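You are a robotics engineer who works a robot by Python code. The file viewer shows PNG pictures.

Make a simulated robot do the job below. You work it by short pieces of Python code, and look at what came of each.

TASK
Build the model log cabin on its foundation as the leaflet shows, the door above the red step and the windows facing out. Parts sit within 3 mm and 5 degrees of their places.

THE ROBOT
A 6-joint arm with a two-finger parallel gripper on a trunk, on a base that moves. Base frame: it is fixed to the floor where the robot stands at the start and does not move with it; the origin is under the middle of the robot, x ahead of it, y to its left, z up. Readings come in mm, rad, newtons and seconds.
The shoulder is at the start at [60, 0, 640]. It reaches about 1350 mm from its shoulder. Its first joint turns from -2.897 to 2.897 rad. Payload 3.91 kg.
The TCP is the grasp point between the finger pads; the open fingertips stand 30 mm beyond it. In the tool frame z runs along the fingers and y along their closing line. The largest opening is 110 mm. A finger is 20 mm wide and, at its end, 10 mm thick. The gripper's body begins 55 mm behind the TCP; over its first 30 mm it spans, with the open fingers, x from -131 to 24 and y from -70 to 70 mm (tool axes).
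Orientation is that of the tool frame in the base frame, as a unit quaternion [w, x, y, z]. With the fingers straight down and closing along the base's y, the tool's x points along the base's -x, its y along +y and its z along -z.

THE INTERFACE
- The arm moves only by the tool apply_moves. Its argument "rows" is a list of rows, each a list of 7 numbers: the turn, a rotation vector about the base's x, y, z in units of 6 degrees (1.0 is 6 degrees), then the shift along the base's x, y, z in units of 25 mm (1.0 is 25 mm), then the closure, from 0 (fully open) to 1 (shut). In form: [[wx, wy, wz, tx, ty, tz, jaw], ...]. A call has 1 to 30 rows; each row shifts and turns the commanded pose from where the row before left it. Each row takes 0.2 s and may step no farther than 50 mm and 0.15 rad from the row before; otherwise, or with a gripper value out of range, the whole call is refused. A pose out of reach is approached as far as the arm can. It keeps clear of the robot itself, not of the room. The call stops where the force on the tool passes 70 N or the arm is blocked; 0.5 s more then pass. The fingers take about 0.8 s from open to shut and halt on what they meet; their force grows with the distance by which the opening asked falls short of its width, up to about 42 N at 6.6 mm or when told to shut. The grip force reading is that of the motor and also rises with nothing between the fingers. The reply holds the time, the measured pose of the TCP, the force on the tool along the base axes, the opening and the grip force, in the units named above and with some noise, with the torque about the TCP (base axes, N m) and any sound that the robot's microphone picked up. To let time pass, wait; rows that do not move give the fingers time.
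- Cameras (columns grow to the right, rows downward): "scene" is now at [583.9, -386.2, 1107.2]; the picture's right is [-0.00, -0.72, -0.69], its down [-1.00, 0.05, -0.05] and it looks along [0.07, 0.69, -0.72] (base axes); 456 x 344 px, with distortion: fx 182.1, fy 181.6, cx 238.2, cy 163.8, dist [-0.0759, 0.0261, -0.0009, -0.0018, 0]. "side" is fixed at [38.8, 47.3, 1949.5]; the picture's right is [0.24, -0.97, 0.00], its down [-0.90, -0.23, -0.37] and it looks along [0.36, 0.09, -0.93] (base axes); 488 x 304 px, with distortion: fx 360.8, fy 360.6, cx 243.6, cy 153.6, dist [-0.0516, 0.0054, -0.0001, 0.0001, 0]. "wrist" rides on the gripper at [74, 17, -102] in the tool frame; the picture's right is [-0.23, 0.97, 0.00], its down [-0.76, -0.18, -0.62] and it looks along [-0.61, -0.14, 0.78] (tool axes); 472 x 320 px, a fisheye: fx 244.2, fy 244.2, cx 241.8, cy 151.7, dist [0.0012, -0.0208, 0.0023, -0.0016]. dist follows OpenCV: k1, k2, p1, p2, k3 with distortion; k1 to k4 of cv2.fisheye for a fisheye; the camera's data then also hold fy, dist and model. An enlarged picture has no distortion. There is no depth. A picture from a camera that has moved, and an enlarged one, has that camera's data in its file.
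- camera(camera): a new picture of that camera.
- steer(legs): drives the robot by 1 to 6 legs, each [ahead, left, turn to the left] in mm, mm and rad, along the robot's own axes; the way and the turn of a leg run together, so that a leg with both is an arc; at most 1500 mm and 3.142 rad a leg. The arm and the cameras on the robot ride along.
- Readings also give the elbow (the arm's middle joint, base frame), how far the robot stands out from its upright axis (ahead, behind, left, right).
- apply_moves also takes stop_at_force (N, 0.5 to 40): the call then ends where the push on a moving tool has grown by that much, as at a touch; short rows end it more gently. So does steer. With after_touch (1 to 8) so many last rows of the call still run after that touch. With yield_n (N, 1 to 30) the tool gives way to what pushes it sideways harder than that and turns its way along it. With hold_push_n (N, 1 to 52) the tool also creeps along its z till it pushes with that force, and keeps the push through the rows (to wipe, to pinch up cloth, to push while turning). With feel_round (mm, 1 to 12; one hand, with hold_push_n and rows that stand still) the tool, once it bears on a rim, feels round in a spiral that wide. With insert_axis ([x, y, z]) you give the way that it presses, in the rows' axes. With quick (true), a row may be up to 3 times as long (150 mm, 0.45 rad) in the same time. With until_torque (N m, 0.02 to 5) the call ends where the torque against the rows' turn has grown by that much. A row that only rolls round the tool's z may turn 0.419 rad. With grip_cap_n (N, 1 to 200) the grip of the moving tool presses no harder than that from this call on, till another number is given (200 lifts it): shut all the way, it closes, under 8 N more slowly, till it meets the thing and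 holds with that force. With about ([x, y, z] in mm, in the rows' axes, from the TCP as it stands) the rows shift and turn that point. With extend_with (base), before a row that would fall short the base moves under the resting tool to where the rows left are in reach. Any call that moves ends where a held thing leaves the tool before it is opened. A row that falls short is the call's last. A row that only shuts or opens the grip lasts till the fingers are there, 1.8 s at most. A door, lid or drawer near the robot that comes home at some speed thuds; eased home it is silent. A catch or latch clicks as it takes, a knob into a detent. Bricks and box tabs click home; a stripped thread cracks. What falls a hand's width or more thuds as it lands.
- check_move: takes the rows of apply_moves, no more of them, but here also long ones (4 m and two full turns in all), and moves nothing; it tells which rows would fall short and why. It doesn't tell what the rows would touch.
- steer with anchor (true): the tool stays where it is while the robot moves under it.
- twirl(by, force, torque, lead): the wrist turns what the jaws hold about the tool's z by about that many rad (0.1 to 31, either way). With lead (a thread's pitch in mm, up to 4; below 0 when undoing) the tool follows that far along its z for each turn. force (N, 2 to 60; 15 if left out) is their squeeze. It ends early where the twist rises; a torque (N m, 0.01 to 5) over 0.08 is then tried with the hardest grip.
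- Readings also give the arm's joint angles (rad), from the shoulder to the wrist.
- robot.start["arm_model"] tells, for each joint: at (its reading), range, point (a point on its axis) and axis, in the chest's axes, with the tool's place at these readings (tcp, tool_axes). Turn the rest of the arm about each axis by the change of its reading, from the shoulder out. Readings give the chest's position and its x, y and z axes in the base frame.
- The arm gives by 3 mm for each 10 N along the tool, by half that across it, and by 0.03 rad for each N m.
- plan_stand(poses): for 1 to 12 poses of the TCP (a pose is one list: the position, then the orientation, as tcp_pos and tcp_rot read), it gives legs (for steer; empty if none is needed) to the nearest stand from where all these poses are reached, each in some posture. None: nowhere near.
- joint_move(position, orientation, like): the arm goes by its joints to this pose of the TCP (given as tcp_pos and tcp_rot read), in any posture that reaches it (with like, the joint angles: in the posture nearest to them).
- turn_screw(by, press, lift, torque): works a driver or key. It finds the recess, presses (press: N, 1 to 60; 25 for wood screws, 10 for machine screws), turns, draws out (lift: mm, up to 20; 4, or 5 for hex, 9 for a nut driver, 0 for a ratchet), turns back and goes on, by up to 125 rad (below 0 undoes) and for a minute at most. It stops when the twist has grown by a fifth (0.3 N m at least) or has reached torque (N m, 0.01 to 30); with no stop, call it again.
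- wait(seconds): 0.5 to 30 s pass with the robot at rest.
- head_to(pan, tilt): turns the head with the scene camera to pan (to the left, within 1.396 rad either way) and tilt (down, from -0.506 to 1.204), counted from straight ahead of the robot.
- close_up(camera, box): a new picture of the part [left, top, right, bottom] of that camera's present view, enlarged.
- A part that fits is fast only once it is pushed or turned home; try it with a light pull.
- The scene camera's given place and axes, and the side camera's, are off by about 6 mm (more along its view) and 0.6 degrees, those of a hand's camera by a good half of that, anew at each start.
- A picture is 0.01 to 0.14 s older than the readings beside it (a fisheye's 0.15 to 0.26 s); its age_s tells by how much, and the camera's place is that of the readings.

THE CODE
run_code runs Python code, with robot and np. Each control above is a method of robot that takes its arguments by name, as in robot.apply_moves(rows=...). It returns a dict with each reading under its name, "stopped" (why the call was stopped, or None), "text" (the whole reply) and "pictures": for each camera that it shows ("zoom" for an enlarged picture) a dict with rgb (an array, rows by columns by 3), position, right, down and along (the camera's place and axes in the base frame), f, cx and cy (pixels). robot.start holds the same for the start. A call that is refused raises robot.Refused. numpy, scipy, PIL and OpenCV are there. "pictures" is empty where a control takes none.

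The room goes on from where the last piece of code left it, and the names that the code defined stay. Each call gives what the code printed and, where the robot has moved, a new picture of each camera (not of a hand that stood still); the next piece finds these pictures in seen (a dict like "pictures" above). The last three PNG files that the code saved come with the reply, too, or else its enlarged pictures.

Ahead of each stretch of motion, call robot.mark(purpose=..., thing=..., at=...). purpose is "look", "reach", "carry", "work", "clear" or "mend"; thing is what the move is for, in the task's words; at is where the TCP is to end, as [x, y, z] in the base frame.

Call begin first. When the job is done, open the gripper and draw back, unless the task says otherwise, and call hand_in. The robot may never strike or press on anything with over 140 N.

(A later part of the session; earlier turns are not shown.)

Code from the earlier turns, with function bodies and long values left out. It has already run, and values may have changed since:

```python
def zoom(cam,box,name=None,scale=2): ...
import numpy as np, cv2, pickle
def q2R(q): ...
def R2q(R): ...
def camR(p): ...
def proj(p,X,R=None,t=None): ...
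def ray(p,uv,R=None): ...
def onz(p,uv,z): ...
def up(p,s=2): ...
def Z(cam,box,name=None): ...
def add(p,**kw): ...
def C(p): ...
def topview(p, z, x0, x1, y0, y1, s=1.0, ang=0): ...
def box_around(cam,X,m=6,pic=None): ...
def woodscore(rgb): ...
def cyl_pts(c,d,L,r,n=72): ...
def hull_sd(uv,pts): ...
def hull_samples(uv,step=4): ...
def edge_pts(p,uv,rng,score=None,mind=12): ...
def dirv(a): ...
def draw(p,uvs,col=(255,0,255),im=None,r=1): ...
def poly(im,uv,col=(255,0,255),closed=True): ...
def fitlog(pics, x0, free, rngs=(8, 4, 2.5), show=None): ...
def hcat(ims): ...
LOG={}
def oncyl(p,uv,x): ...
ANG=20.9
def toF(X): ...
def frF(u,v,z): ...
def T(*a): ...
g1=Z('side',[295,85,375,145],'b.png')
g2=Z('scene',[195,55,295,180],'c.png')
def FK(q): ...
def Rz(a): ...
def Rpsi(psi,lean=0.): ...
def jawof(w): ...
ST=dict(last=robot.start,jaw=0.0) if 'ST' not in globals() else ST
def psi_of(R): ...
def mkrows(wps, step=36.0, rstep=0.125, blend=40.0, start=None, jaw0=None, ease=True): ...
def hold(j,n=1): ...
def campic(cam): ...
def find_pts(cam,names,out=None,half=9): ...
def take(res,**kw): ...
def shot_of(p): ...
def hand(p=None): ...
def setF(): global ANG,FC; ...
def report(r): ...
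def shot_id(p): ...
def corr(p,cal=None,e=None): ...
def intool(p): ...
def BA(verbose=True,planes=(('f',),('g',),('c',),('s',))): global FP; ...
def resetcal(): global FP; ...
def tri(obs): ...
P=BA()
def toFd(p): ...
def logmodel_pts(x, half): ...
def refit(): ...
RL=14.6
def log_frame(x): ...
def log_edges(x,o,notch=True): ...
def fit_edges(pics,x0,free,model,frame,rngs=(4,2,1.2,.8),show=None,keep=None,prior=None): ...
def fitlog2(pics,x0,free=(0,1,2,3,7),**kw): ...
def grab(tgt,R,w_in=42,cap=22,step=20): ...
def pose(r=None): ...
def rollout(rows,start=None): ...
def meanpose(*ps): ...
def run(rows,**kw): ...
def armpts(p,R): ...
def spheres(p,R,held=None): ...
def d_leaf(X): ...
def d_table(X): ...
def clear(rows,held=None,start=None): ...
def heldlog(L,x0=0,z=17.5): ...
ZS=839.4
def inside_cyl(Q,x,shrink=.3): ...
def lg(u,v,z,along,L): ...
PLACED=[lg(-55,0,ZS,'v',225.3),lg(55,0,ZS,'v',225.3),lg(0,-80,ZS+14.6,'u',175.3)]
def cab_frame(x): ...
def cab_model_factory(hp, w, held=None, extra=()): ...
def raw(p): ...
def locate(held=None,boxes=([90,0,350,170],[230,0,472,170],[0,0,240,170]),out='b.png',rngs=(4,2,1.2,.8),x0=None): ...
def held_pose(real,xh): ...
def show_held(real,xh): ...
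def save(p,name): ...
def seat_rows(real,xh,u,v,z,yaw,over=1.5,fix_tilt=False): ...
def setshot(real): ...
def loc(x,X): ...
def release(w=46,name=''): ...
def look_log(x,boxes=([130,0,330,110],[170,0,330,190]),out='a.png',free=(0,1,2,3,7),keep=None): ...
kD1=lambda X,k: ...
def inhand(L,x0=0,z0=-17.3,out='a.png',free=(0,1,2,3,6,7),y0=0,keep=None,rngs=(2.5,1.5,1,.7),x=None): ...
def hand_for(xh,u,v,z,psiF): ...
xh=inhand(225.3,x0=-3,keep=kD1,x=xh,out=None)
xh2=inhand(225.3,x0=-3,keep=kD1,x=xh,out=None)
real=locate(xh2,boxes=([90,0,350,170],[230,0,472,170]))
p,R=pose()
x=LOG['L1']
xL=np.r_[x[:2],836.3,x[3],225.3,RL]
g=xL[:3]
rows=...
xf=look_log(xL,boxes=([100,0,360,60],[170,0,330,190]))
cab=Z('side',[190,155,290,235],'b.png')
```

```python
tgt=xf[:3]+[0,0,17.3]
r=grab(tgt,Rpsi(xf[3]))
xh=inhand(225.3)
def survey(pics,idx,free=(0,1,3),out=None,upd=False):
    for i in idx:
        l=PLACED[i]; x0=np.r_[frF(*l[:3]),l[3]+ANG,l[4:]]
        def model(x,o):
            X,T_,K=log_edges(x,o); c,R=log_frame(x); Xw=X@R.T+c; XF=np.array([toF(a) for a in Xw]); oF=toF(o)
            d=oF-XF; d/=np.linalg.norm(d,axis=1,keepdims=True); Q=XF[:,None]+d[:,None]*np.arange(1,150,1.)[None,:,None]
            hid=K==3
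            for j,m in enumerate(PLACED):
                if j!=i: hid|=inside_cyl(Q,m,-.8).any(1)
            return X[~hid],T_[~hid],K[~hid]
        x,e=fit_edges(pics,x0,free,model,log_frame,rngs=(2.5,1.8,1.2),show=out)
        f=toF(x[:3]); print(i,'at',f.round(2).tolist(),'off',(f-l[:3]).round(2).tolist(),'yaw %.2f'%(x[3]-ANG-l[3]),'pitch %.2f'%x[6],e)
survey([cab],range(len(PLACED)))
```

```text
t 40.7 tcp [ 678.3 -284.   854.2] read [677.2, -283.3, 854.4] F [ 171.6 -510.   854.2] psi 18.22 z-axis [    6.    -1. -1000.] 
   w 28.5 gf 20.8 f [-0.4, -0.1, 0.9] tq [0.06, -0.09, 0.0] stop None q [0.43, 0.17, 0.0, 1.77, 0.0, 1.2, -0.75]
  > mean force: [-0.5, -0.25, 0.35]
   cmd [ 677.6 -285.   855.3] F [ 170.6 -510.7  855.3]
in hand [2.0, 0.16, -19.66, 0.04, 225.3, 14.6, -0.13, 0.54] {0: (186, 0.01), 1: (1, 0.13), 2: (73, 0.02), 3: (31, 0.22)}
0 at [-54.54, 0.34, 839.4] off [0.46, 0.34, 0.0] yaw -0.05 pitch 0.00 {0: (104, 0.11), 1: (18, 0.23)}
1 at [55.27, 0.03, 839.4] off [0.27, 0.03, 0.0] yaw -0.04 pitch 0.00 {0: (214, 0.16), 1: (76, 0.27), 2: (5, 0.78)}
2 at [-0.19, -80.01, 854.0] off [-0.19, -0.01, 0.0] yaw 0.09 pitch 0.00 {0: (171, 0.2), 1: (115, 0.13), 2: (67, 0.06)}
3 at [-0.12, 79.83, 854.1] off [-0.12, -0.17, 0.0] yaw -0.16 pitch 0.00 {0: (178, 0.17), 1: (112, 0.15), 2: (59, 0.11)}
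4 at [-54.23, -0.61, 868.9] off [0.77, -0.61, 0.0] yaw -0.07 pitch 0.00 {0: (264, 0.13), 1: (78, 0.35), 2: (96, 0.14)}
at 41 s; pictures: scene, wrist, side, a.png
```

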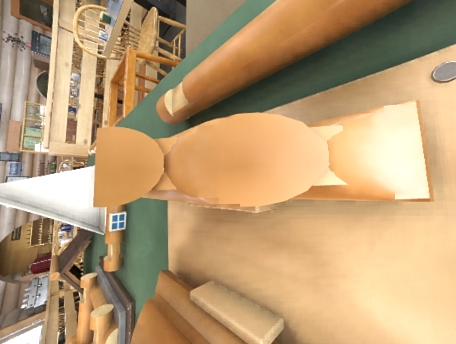

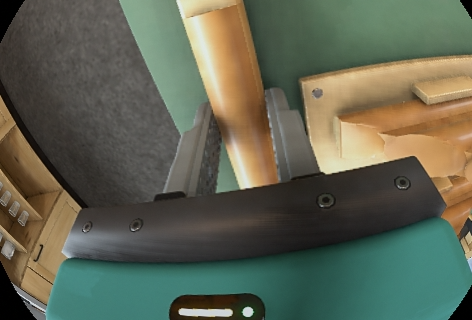

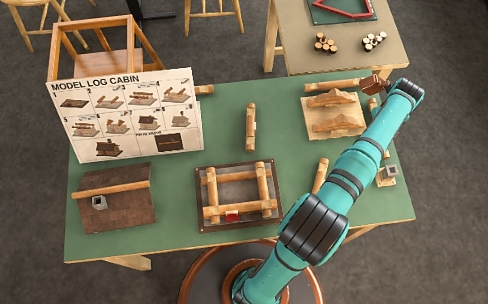

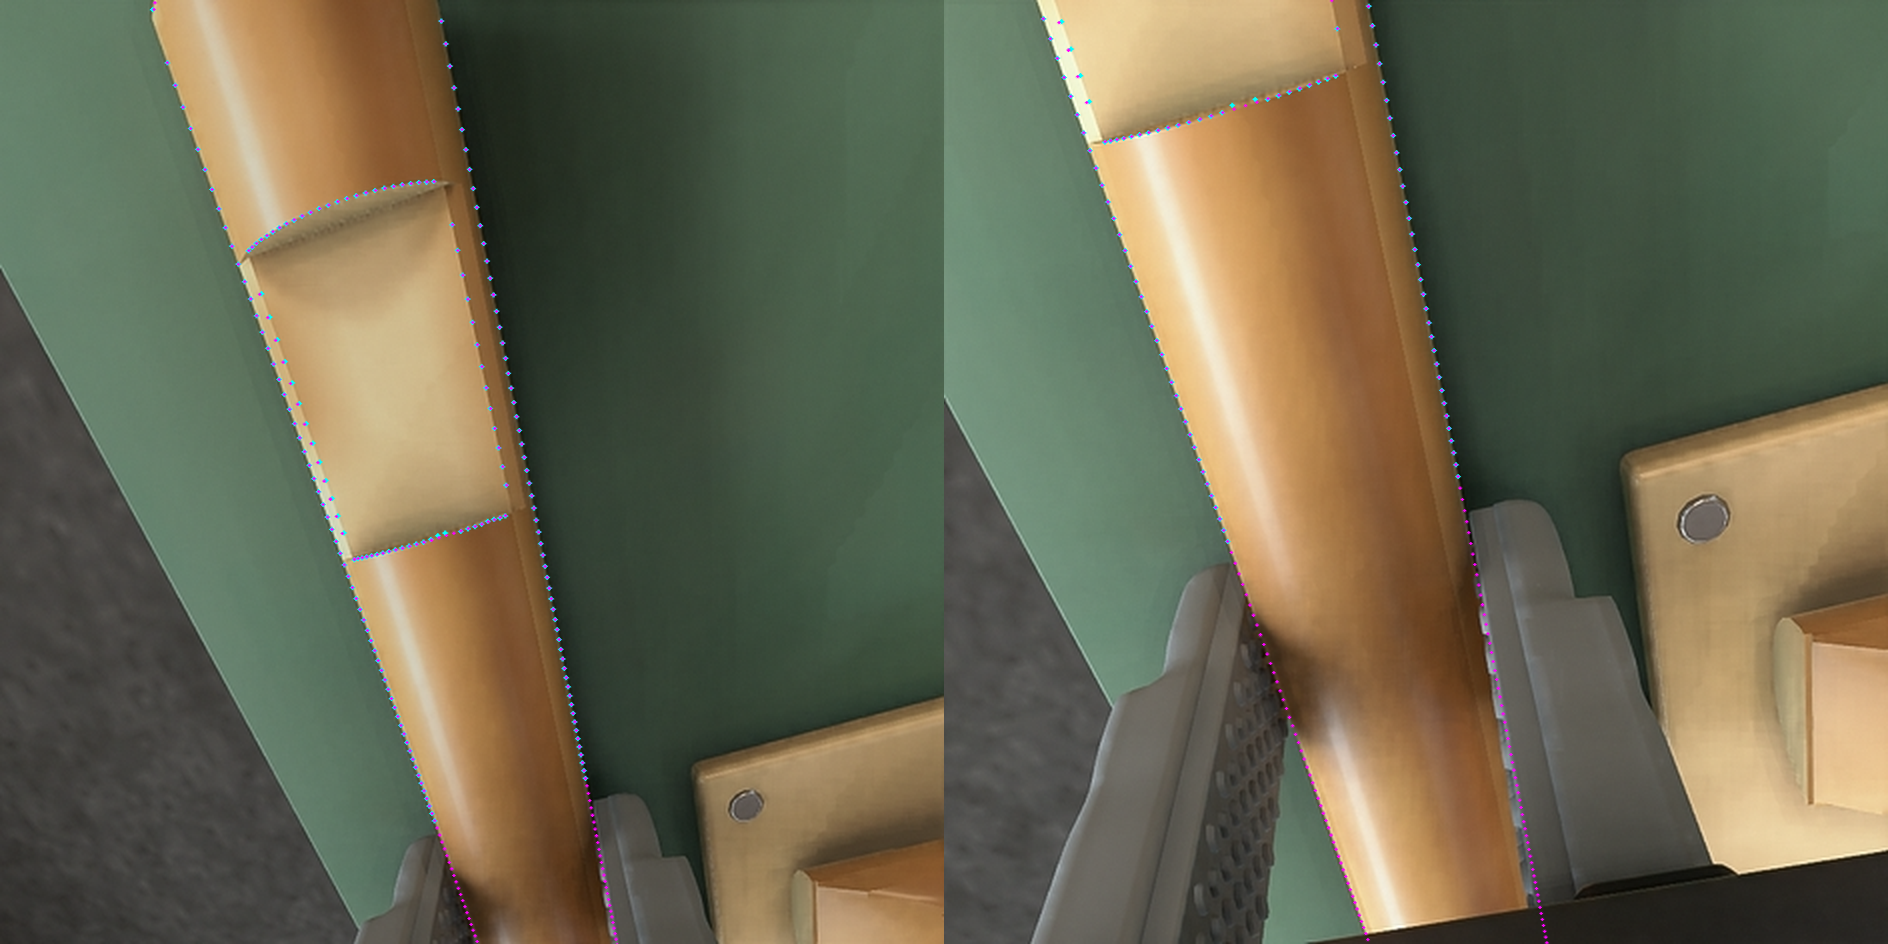

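```python
p,R=pose(); g,Rg=hand_for(xh,55,0,ZS+29.4,-90)
rows=mkrows([(p+[0,0,105],R,1.0),(g+[0,0,58],Rg,1.0),(g+[0,0,22],Rg,1.0)],blend=[22,30],rstep=.14,step=40)+hold(1.0,2)
clear(rows,heldlog(225,2))
robot.mark(purpose='carry',thing='first plain long log',at=g.tolist())
r=run(rows)
xh=inhand(225.3,x0=2,x=xh,out=None)
PLACED[4][:2]=(-54.5,-.6)
real=locate(xh,boxes=([90,0,350,170],[0,0,240,170])); show_held(real,xh)
```

```text
rows 20 clear: {}
every row is in reach
t 45.4 tcp [388.3 155.2 908.9] read [390.2, 157.0, 908.5] F [ 55.9   3.4 908.9] psi -69.47 z-axis [    2.     1. -1000.] 
   w 28.5 gf 20.1 f [0.3, -0.3, -1.1] tq [-0.02, -0.03, 0.01] stop None q [-0.44, -0.39, 0.0, 2.21, 0.0, 1.31, 1.66]
  > mean force: [-0.12, 0.0, -0.95]
   cmd [387.8 153.4 910.5] F [ 54.8   2.  910.5]
in hand [2.07, 0.15, -19.55, 0.05, 225.3, 14.6, 0.0, 0.61] {0: (176, 0.02), 1: (1, 0.2), 2: (74, 0.05), 3: (25, 0.04)}
cabin [0.39, 0.73, -0.58, -0.09, -0.13, 0.05] {0: (491, 0.06), 1: (121, 0.1), 2: (46, 0.21)}
hand in F [55.42, 3.02, 909.39] psi -90.13 z [    0.    -0. -1000.]  cmd in F [54.84, 2.0, 910.46] psi -90.00 [   -0.     0. -1000.]
held log in F [55.57, 0.95, 889.84] yaw,pitch,roll [-90.08, -0.03, 0.64]
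at 45 s; pictures: scene, wrist, side, b.png
```

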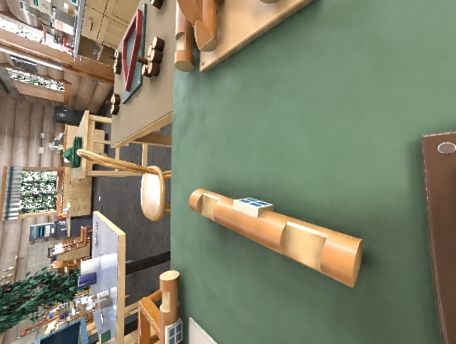

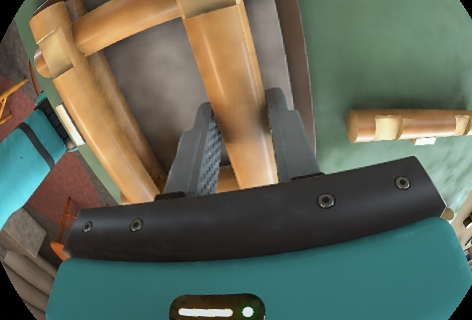

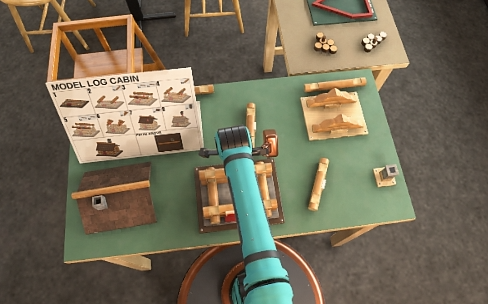

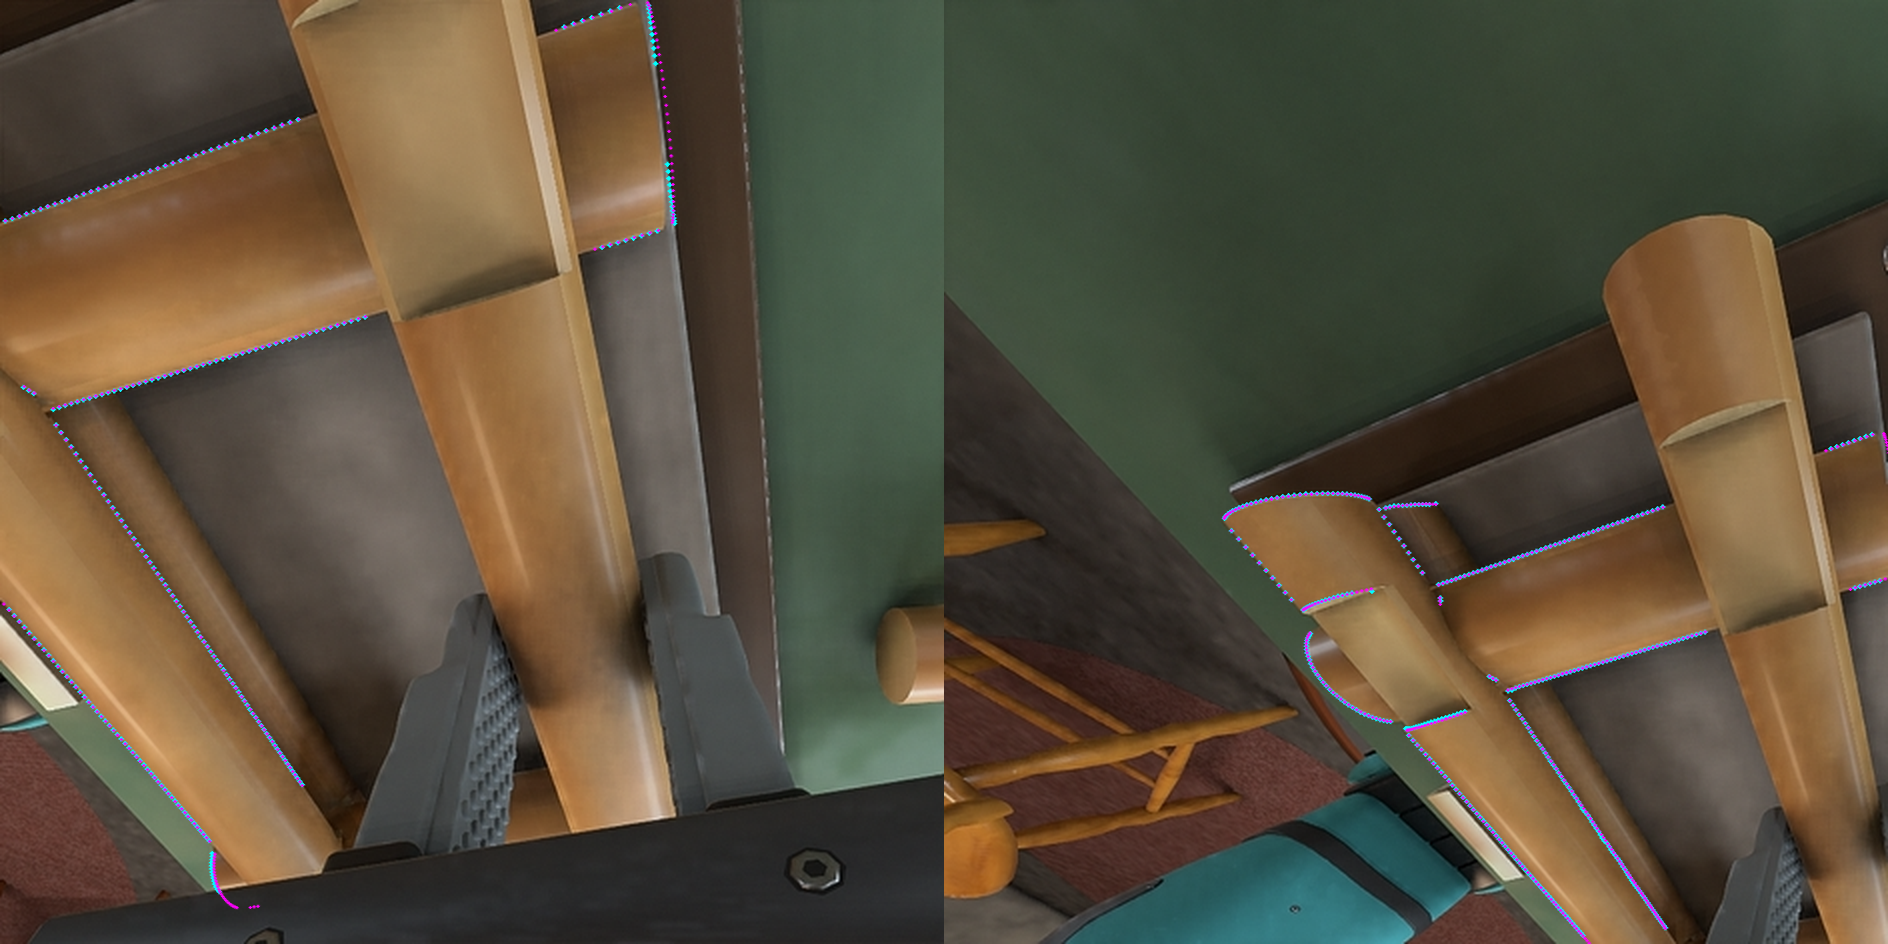

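```python
rows=seat_rows(real,xh,54.7,0,ZS+29.4,-90,over=2)
r=run(rows+hold(1.0,2),stop_at_force=6)
xh2=inhand(225.3,x0=2,x=xh,out=None); real=locate(xh2,boxes=([90,0,350,170],[0,0,240,170])); show_held(real,xh2)
```

```text
correction [-0.48, -1.2, -21.04] 0.08
t 47.0 tcp [388.6 153.7 888.9] read [388.3, 154.0, 887.6] F [ 55.8   1.9 888.9] psi -69.46 z-axis [    2.    -3. -1000.] 
   w 28.5 gf 20.4 f [0.1, 0.5, 2.1] tq [-0.16, -0.04, -0.03] stop None q [-0.44, -0.38, 0.0, 2.24, 0.0, 1.27, 1.65]
  > mean force: [0.12, 0.77, 1.67]
   cmd [387.3 152.2 887.4] F [ 54.    1.1 887.4]
in hand [2.07, 0.15, -19.61, 0.05, 225.3, 14.6, -0.0, 0.63] {0: (178, 0.02), 1: (2, 0.15), 2: (74, 0.03), 3: (26, 0.04)}
cabin [1.3, 1.36, 0.33, -0.18, -0.07, -0.02] {0: (434, 0.04), 1: (78, 0.06), 2: (43, 0.16)}
hand in F [54.09, 1.28, 888.47] psi -90.02 z [   -1.    -3. -1000.]  cmd in F [53.97, 1.05, 887.42] psi -89.92 [   -0.     0. -1000.]
held log in F [54.23, -0.85, 868.87] yaw,pitch,roll [-89.97, -0.2, 0.59]
at 47 s; pictures: scene, wrist, side, b.png
```

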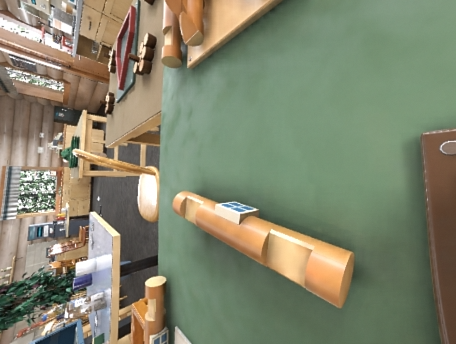

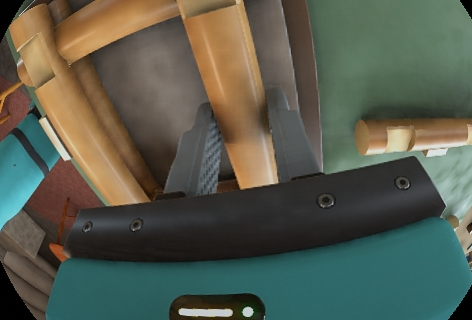

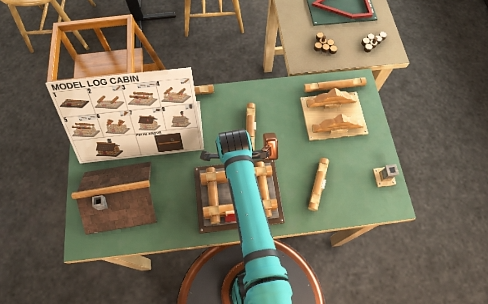

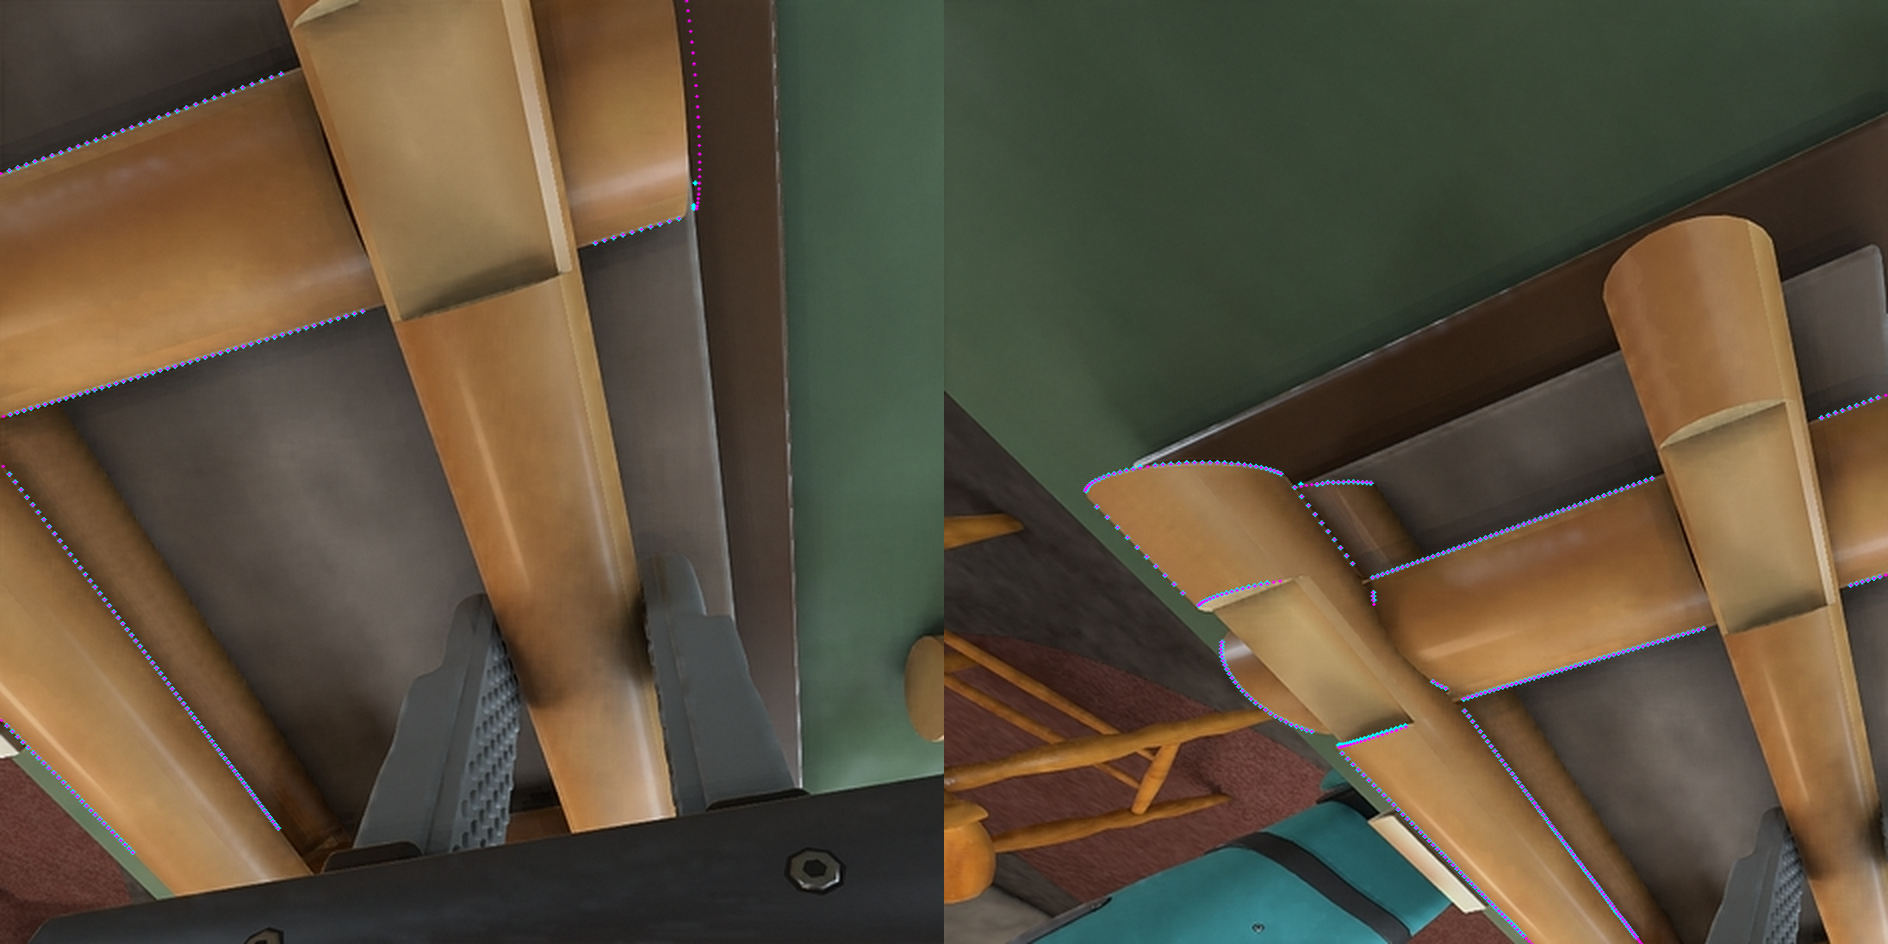

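```python
PLACED.append(lg(54.5,-.7,ZS+29.45,'v',225.3))
p,R=pose(); x=LOG['WA']; xL=np.r_[x[:2],836.3,x[3],175.3,RL]; g=xL[:3]-2.3*dirv(xL[3]+90)
rows=mkrows([(p+[0,0,50],R,jawof(46)),(np.r_[g[:2],930],Rpsi(xL[3]),jawof(56)),(np.r_[g[:2],890],Rpsi(xL[3]),jawof(56))],blend=[22,25],jaw0=jawof(46),step=40)+hold(jawof(56),2)
clear(rows)
release(46,'first plain long log')
robot.mark(purpose='reach',thing='right window log',at=np.r_[g[:2],853.5].tolist())
r=run(rows)
kW=lambda X,k: not(-22<X[0]<22 and X[1]<0 and k==0)
xf=look_log(xL,keep=kW)
wz=raw(Z('wrist',[170,40,290,160],'b.png'))
```

```text
rows 15 clear: {}
every row is in reach
t 47.6 tcp [387.3 154.  887.8] read [387.3, 153.0, 885.8] F [ 54.6   2.7 887.8] psi -69.37 z-axis [   -1.    -3. -1000.] 
   w 46.5 gf 0.0 f [-0.2, -0.9, -0.7] tq [0.03, 0.01, 0.01] stop None q [-0.44, -0.38, 0.0, 2.25, -0.0, 1.27, 1.65]
  > mean force: [-0.23, -0.03, 0.2]
   cmd [387.3 152.2 887.4] F [ 54.    1.1 887.4]
t 50.8 tcp [ 430.7 -116.5  889.3] read [431.0, -117.1, 887.7] F [  -0.6 -265.6  889.3] psi -3.59 z-axis [    0.    -3. -1000.] 
   w 55.4 gf 0.0 f [-0.2, -0.1, 0.2] tq [0.02, -0.02, -0.03] stop None q [0.3, -0.33, 0.0, 2.21, -0.0, 1.26, -0.24]
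  > mean force: [0.37, -0.2, -0.41]
   cmd [ 430.7 -116.6  890. ] F [  -0.7 -265.8  890. ]
log [429.5, -112.38, 834.44, -3.46, 175.3, 14.6, 0.0, 0.24] {0: (320, 0.05), 1: (10, 0.1), 2: (111, 0.16), 3: (84, 0.08)} 
 in cmd frame [ 429.4 -112.5  835.1] vs map [-1.4  1.8 -1.2]
at 51 s; pictures: scene, wrist, side, a.png, b.png
```

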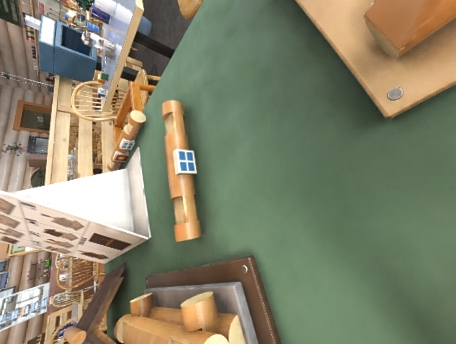

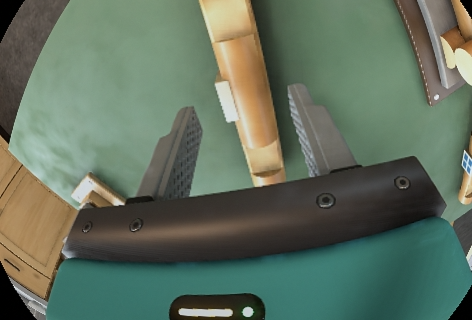

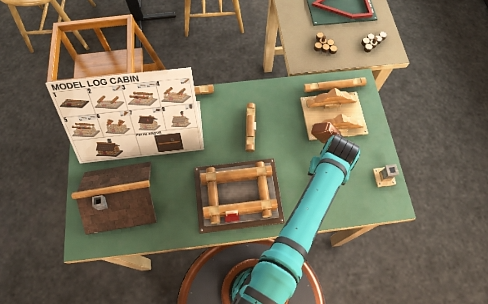

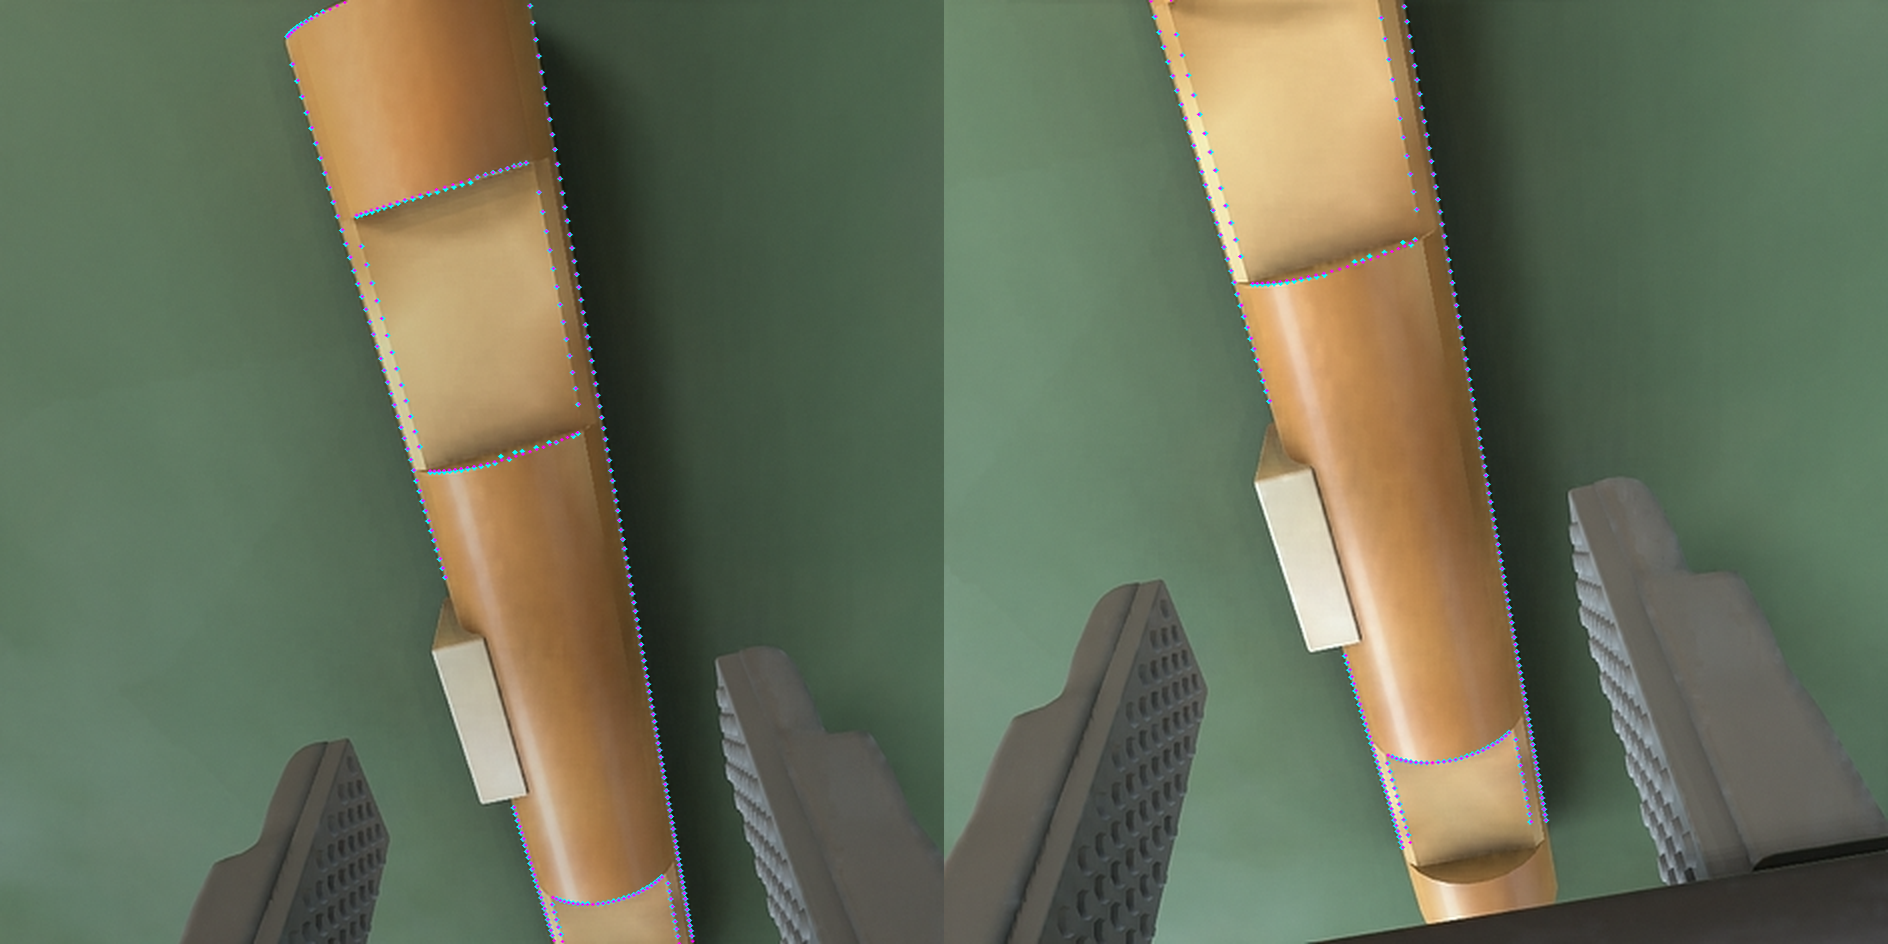

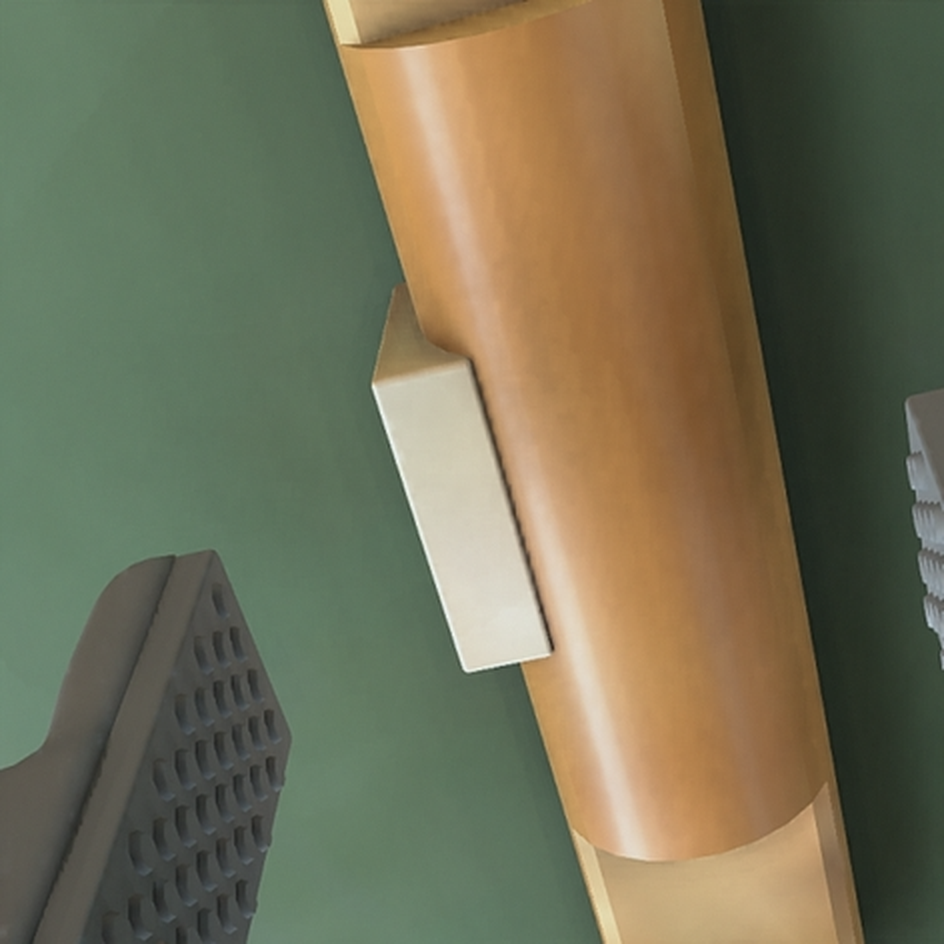

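```python
xg=np.array([429.5,-112.38,834.44,-3.46,175.3,14.6])
for uv in [(373,385),(468,672),(469,358),(552,653)]: print(loc(xg,onz(C(wz),uv,834.44+11.5)))
c=.6*xf[:3]+.4*xL[:3]
tgt=c-2.3*dirv(xf[3]+90)+[0,0,17.2]
r=grab(tgt,Rpsi(xf[3]),w_in=47)
xh=inhand(175.3,y0=2.3,keep=kW)
```

```text
[-14.5 -18.3  11.5]
[ 15.  -18.1  11.5]
[-14.9  -9.7  11.5]
[14.8 -9.7 11.5]
t 53.4 tcp [ 429.9 -115.5  852.8] read [429.6, -115.6, 851.7] F [  -1.  -264.5  852.8] psi -3.65 z-axis [    3.    -3. -1000.] 
   w 32.2 gf 19.6 f [0.3, 0.4, -0.7] tq [-0.01, -0.02, 0.01] stop None q [0.3, -0.31, 0.0, 2.27, -0.0, 1.19, -0.24]
  > mean force: [0.3, 0.1, -0.29]
   cmd [ 429.8 -115.6  852.8] F [  -1.1 -264.5  852.8]
in hand [-0.35, 2.06, -17.35, 0.11, 175.3, 14.6, -0.59, 0.88] {0: (149, 0.02), 1: (23, 0.09), 2: (87, 0.03), 3: (54, 0.12)}
at 53 s; pictures: scene, wrist, side, a.png
```

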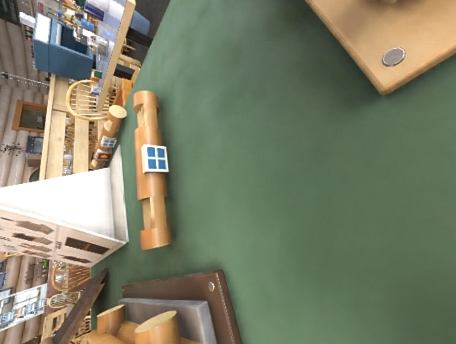

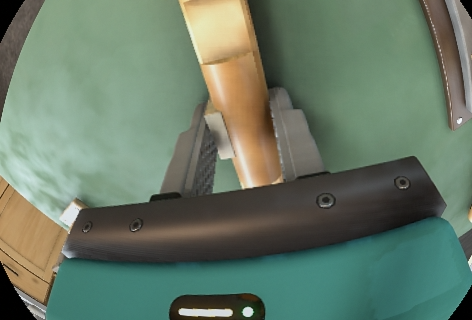

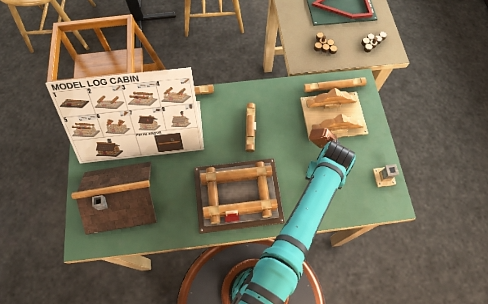

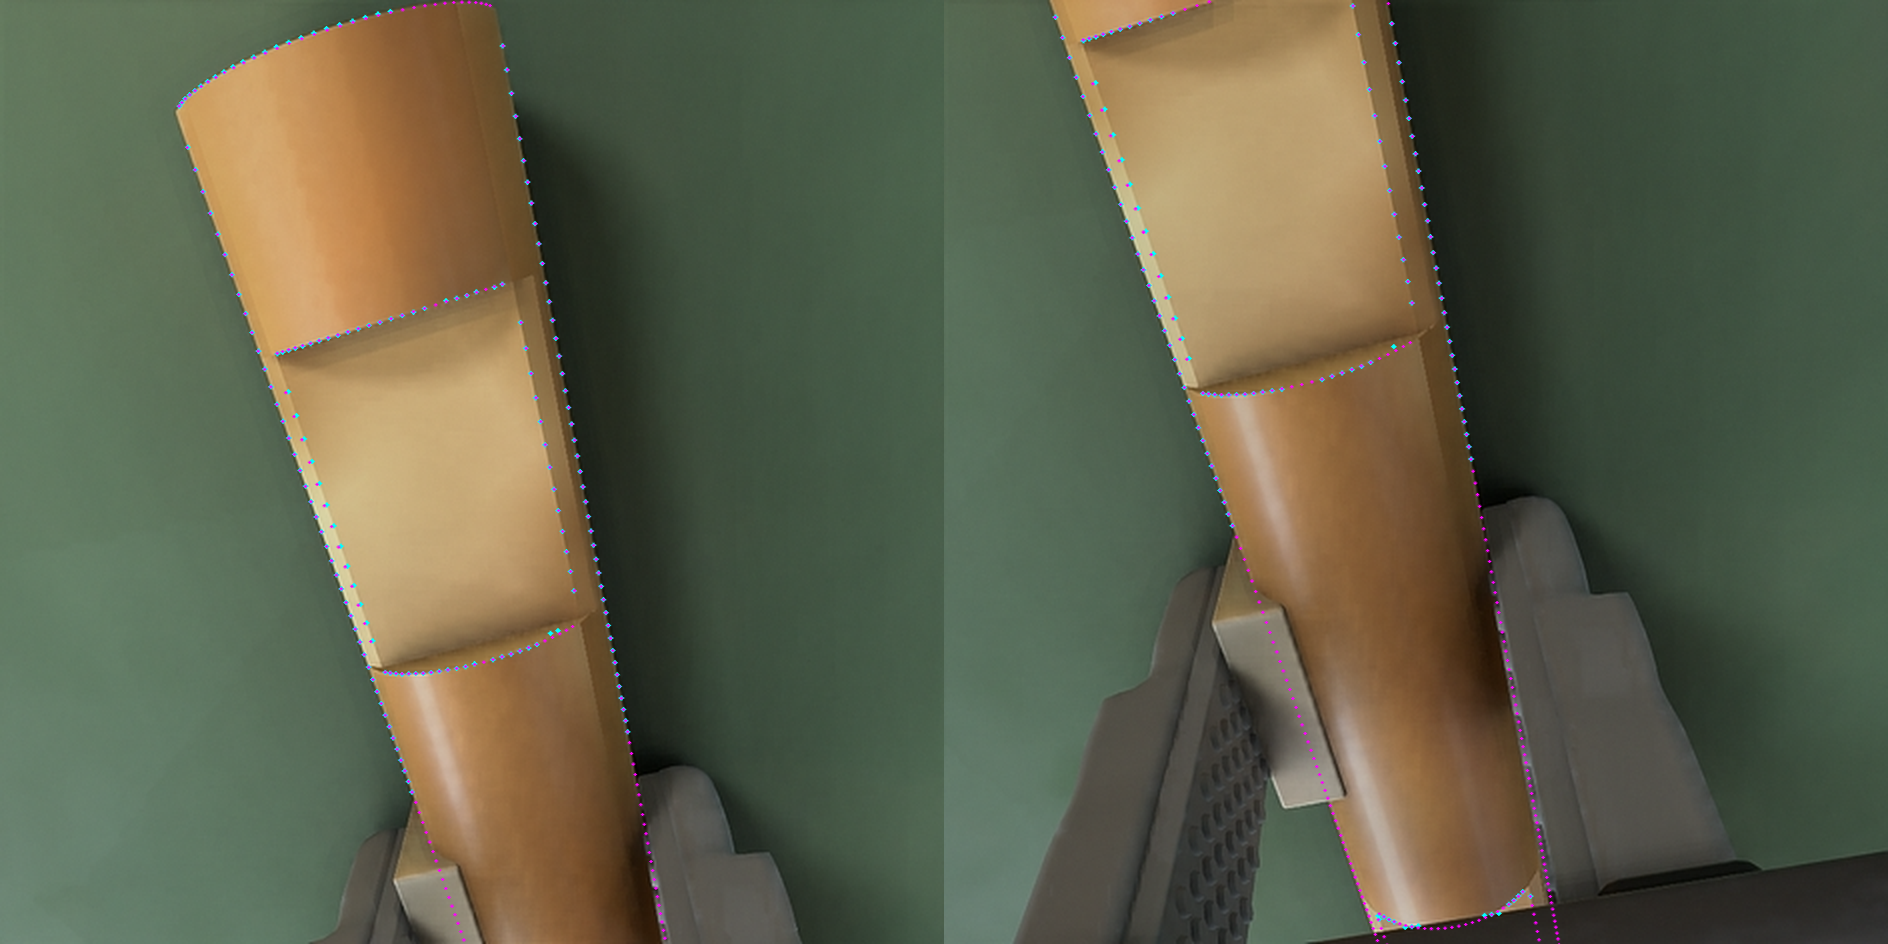

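```python
p,R=pose(); g,Rg=hand_for(xh,0,-80,ZS+44.15,0)
rows=mkrows([(p+[0,0,95],R,1.0),(g+[0,0,44],Rg,1.0),(g+[0,0,22],Rg,1.0)],blend=[55,20],rstep=.14,step=36)+hold(1.0,2)
clear(rows,heldlog(175))
robot.mark(purpose='carry',thing='right window log',at=g.tolist())
r=run(rows)
xh=inhand(175.3,x=xh,keep=kW,out=None)
real=locate(xh,boxes=([90,0,350,170],[230,0,472,170])); show_held(real,xh)
```

```text
rows 12 clear: {}
every row is in reach
t 55.9 tcp [367.9  55.9 923. ] read [367.0, 54.5, 922.0] F [  1.7 -82.2 923. ] psi 20.78 z-axis [   -1.     1. -1000.] 
   w 32.2 gf 20.2 f [-0.2, 0.4, -0.5] tq [-0.01, 0.0, 0.01] stop None q [-0.18, -0.48, 0.0, 2.24, 0.0, 1.38, -0.19]
  > mean force: [-0.21, 0.05, -0.89]
   cmd [366.6  55.5 922.9] F [  0.3 -82.1 922.9]
in hand [-0.34, 2.06, -17.32, 0.1, 175.3, 14.6, -0.62, 1.07] {0: (145, 0.03), 1: (22, 0.07), 2: (97, 0.02), 3: (54, 0.09)}
cabin [-0.62, -0.91, 0.13, 0.05, 0.2, -0.01] {0: (475, 0.06), 1: (146, 0.13), 2: (101, 0.05), 4: (26, 0.25)}
hand in F [2.34, -81.59, 922.9] psi -0.02 z [    3.     2. -1000.]  cmd in F [0.35, -82.06, 922.9] psi 0.00 [   -0.    -0. -1000.]
held log in F [2.05, -79.5, 905.58] yaw,pitch,roll [0.09, 0.45, 1.16]
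at 56 s; pictures: scene, wrist, side, b.png
```

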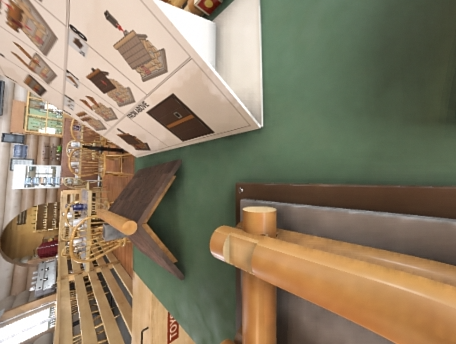

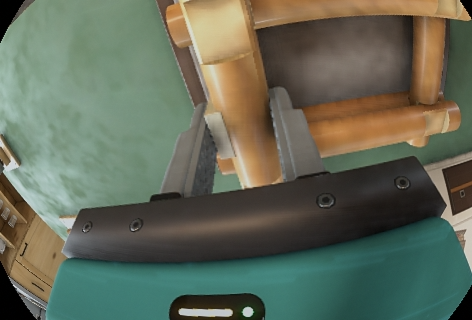

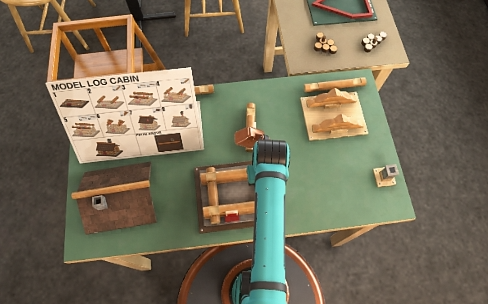

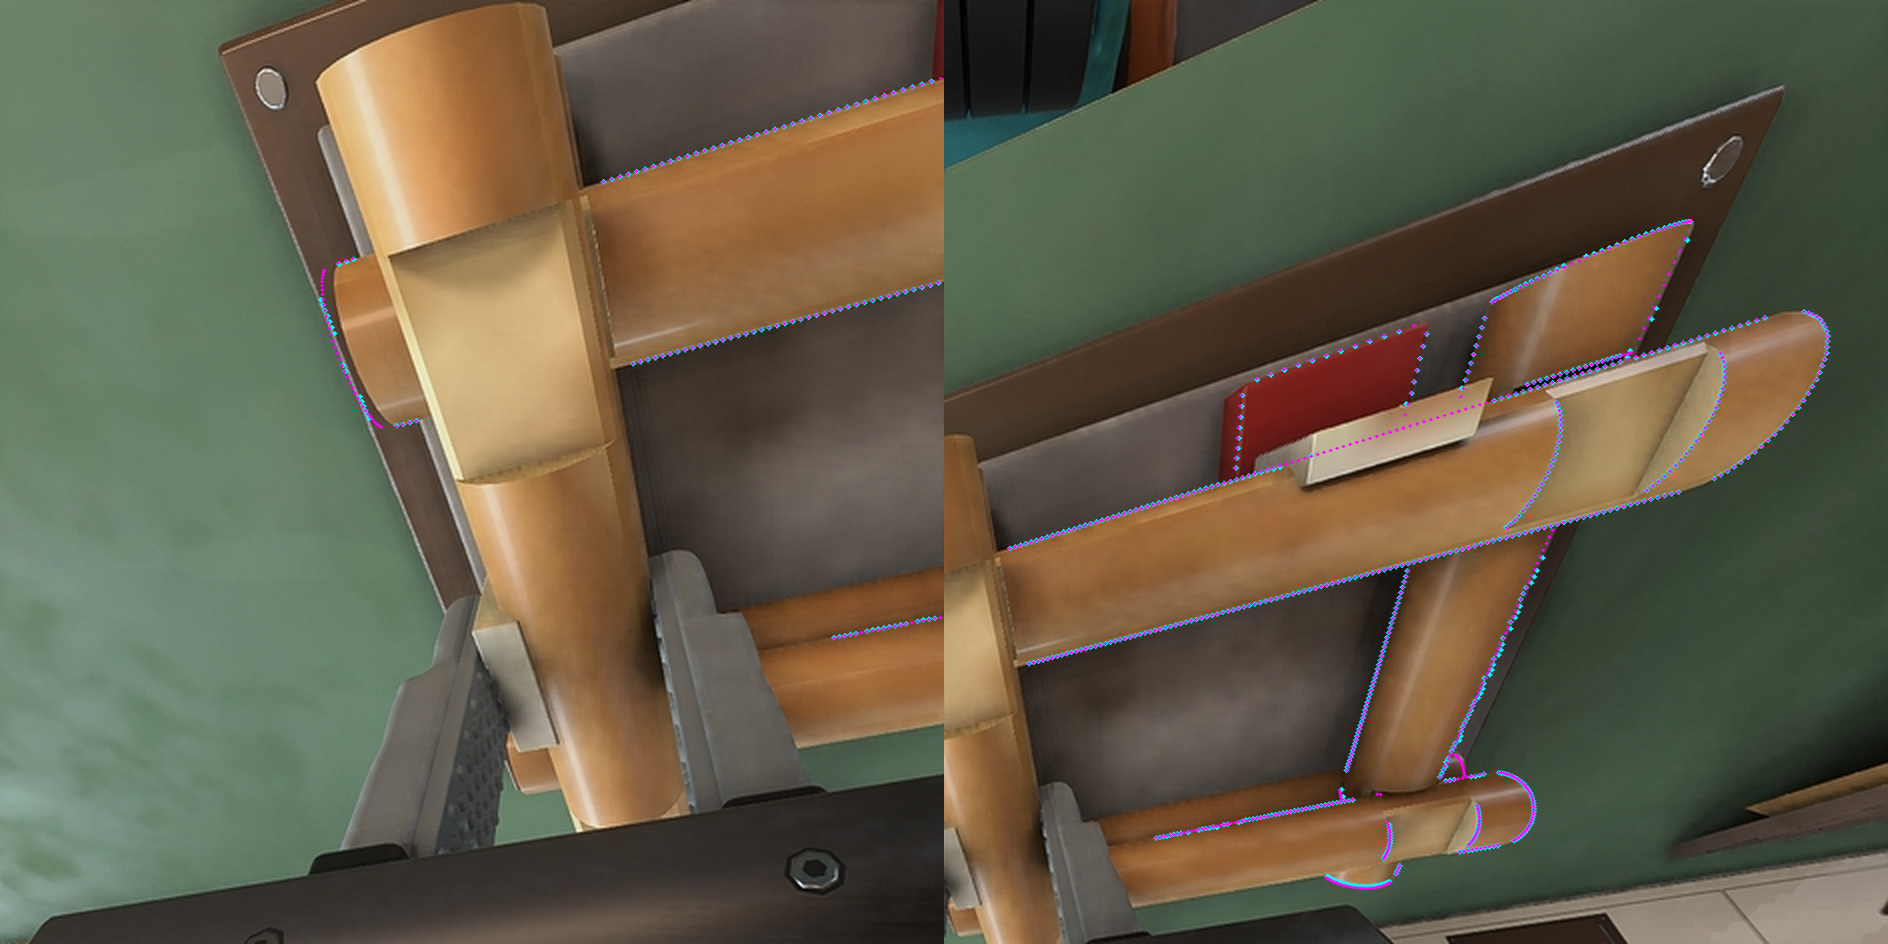

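```python
def realpic(p,real):
    q=C(raw(p)); t,R=hand(p) if p['cam']=='wrist' else hand(); D=real[1]@R.T
    q['position']=real[0]+D@(q['position']-t)
    for k in ('right','down','along'): q[k]=D@q[k]
    return q
wA=Z('wrist',[90,0,350,170]); wB=Z('wrist',[230,0,472,170])
qA,qB=realpic(wA,real),realpic(wB,real)
print('fNR',toF(onz(qA,(271,88),830.3)),'fNL',toF(onz(qB,(1724-944,160),830.3)))
wC=Z('wrist',[140,0,270,60]); qC=realpic(wC,real); im=wC['rgb'].copy()
for i in (4,):
    l=PLACED[i]; x=np.r_[frF(*l[:3]),l[3]+ANG,l[4:]]; X,_,K=log_edges(x,qC['position']); c,R=log_frame(x); draw(qC,proj(qC,X@R.T+c),im=im)
draw(qC,proj(qC,P['fNR']),im=im,r=2); save(im,'a.png')
```

```text
fNR [ -99.9 -122.9  830.3] fNL [-100.4  125.2  830.3]
at 56 s; pictures: a.png
```

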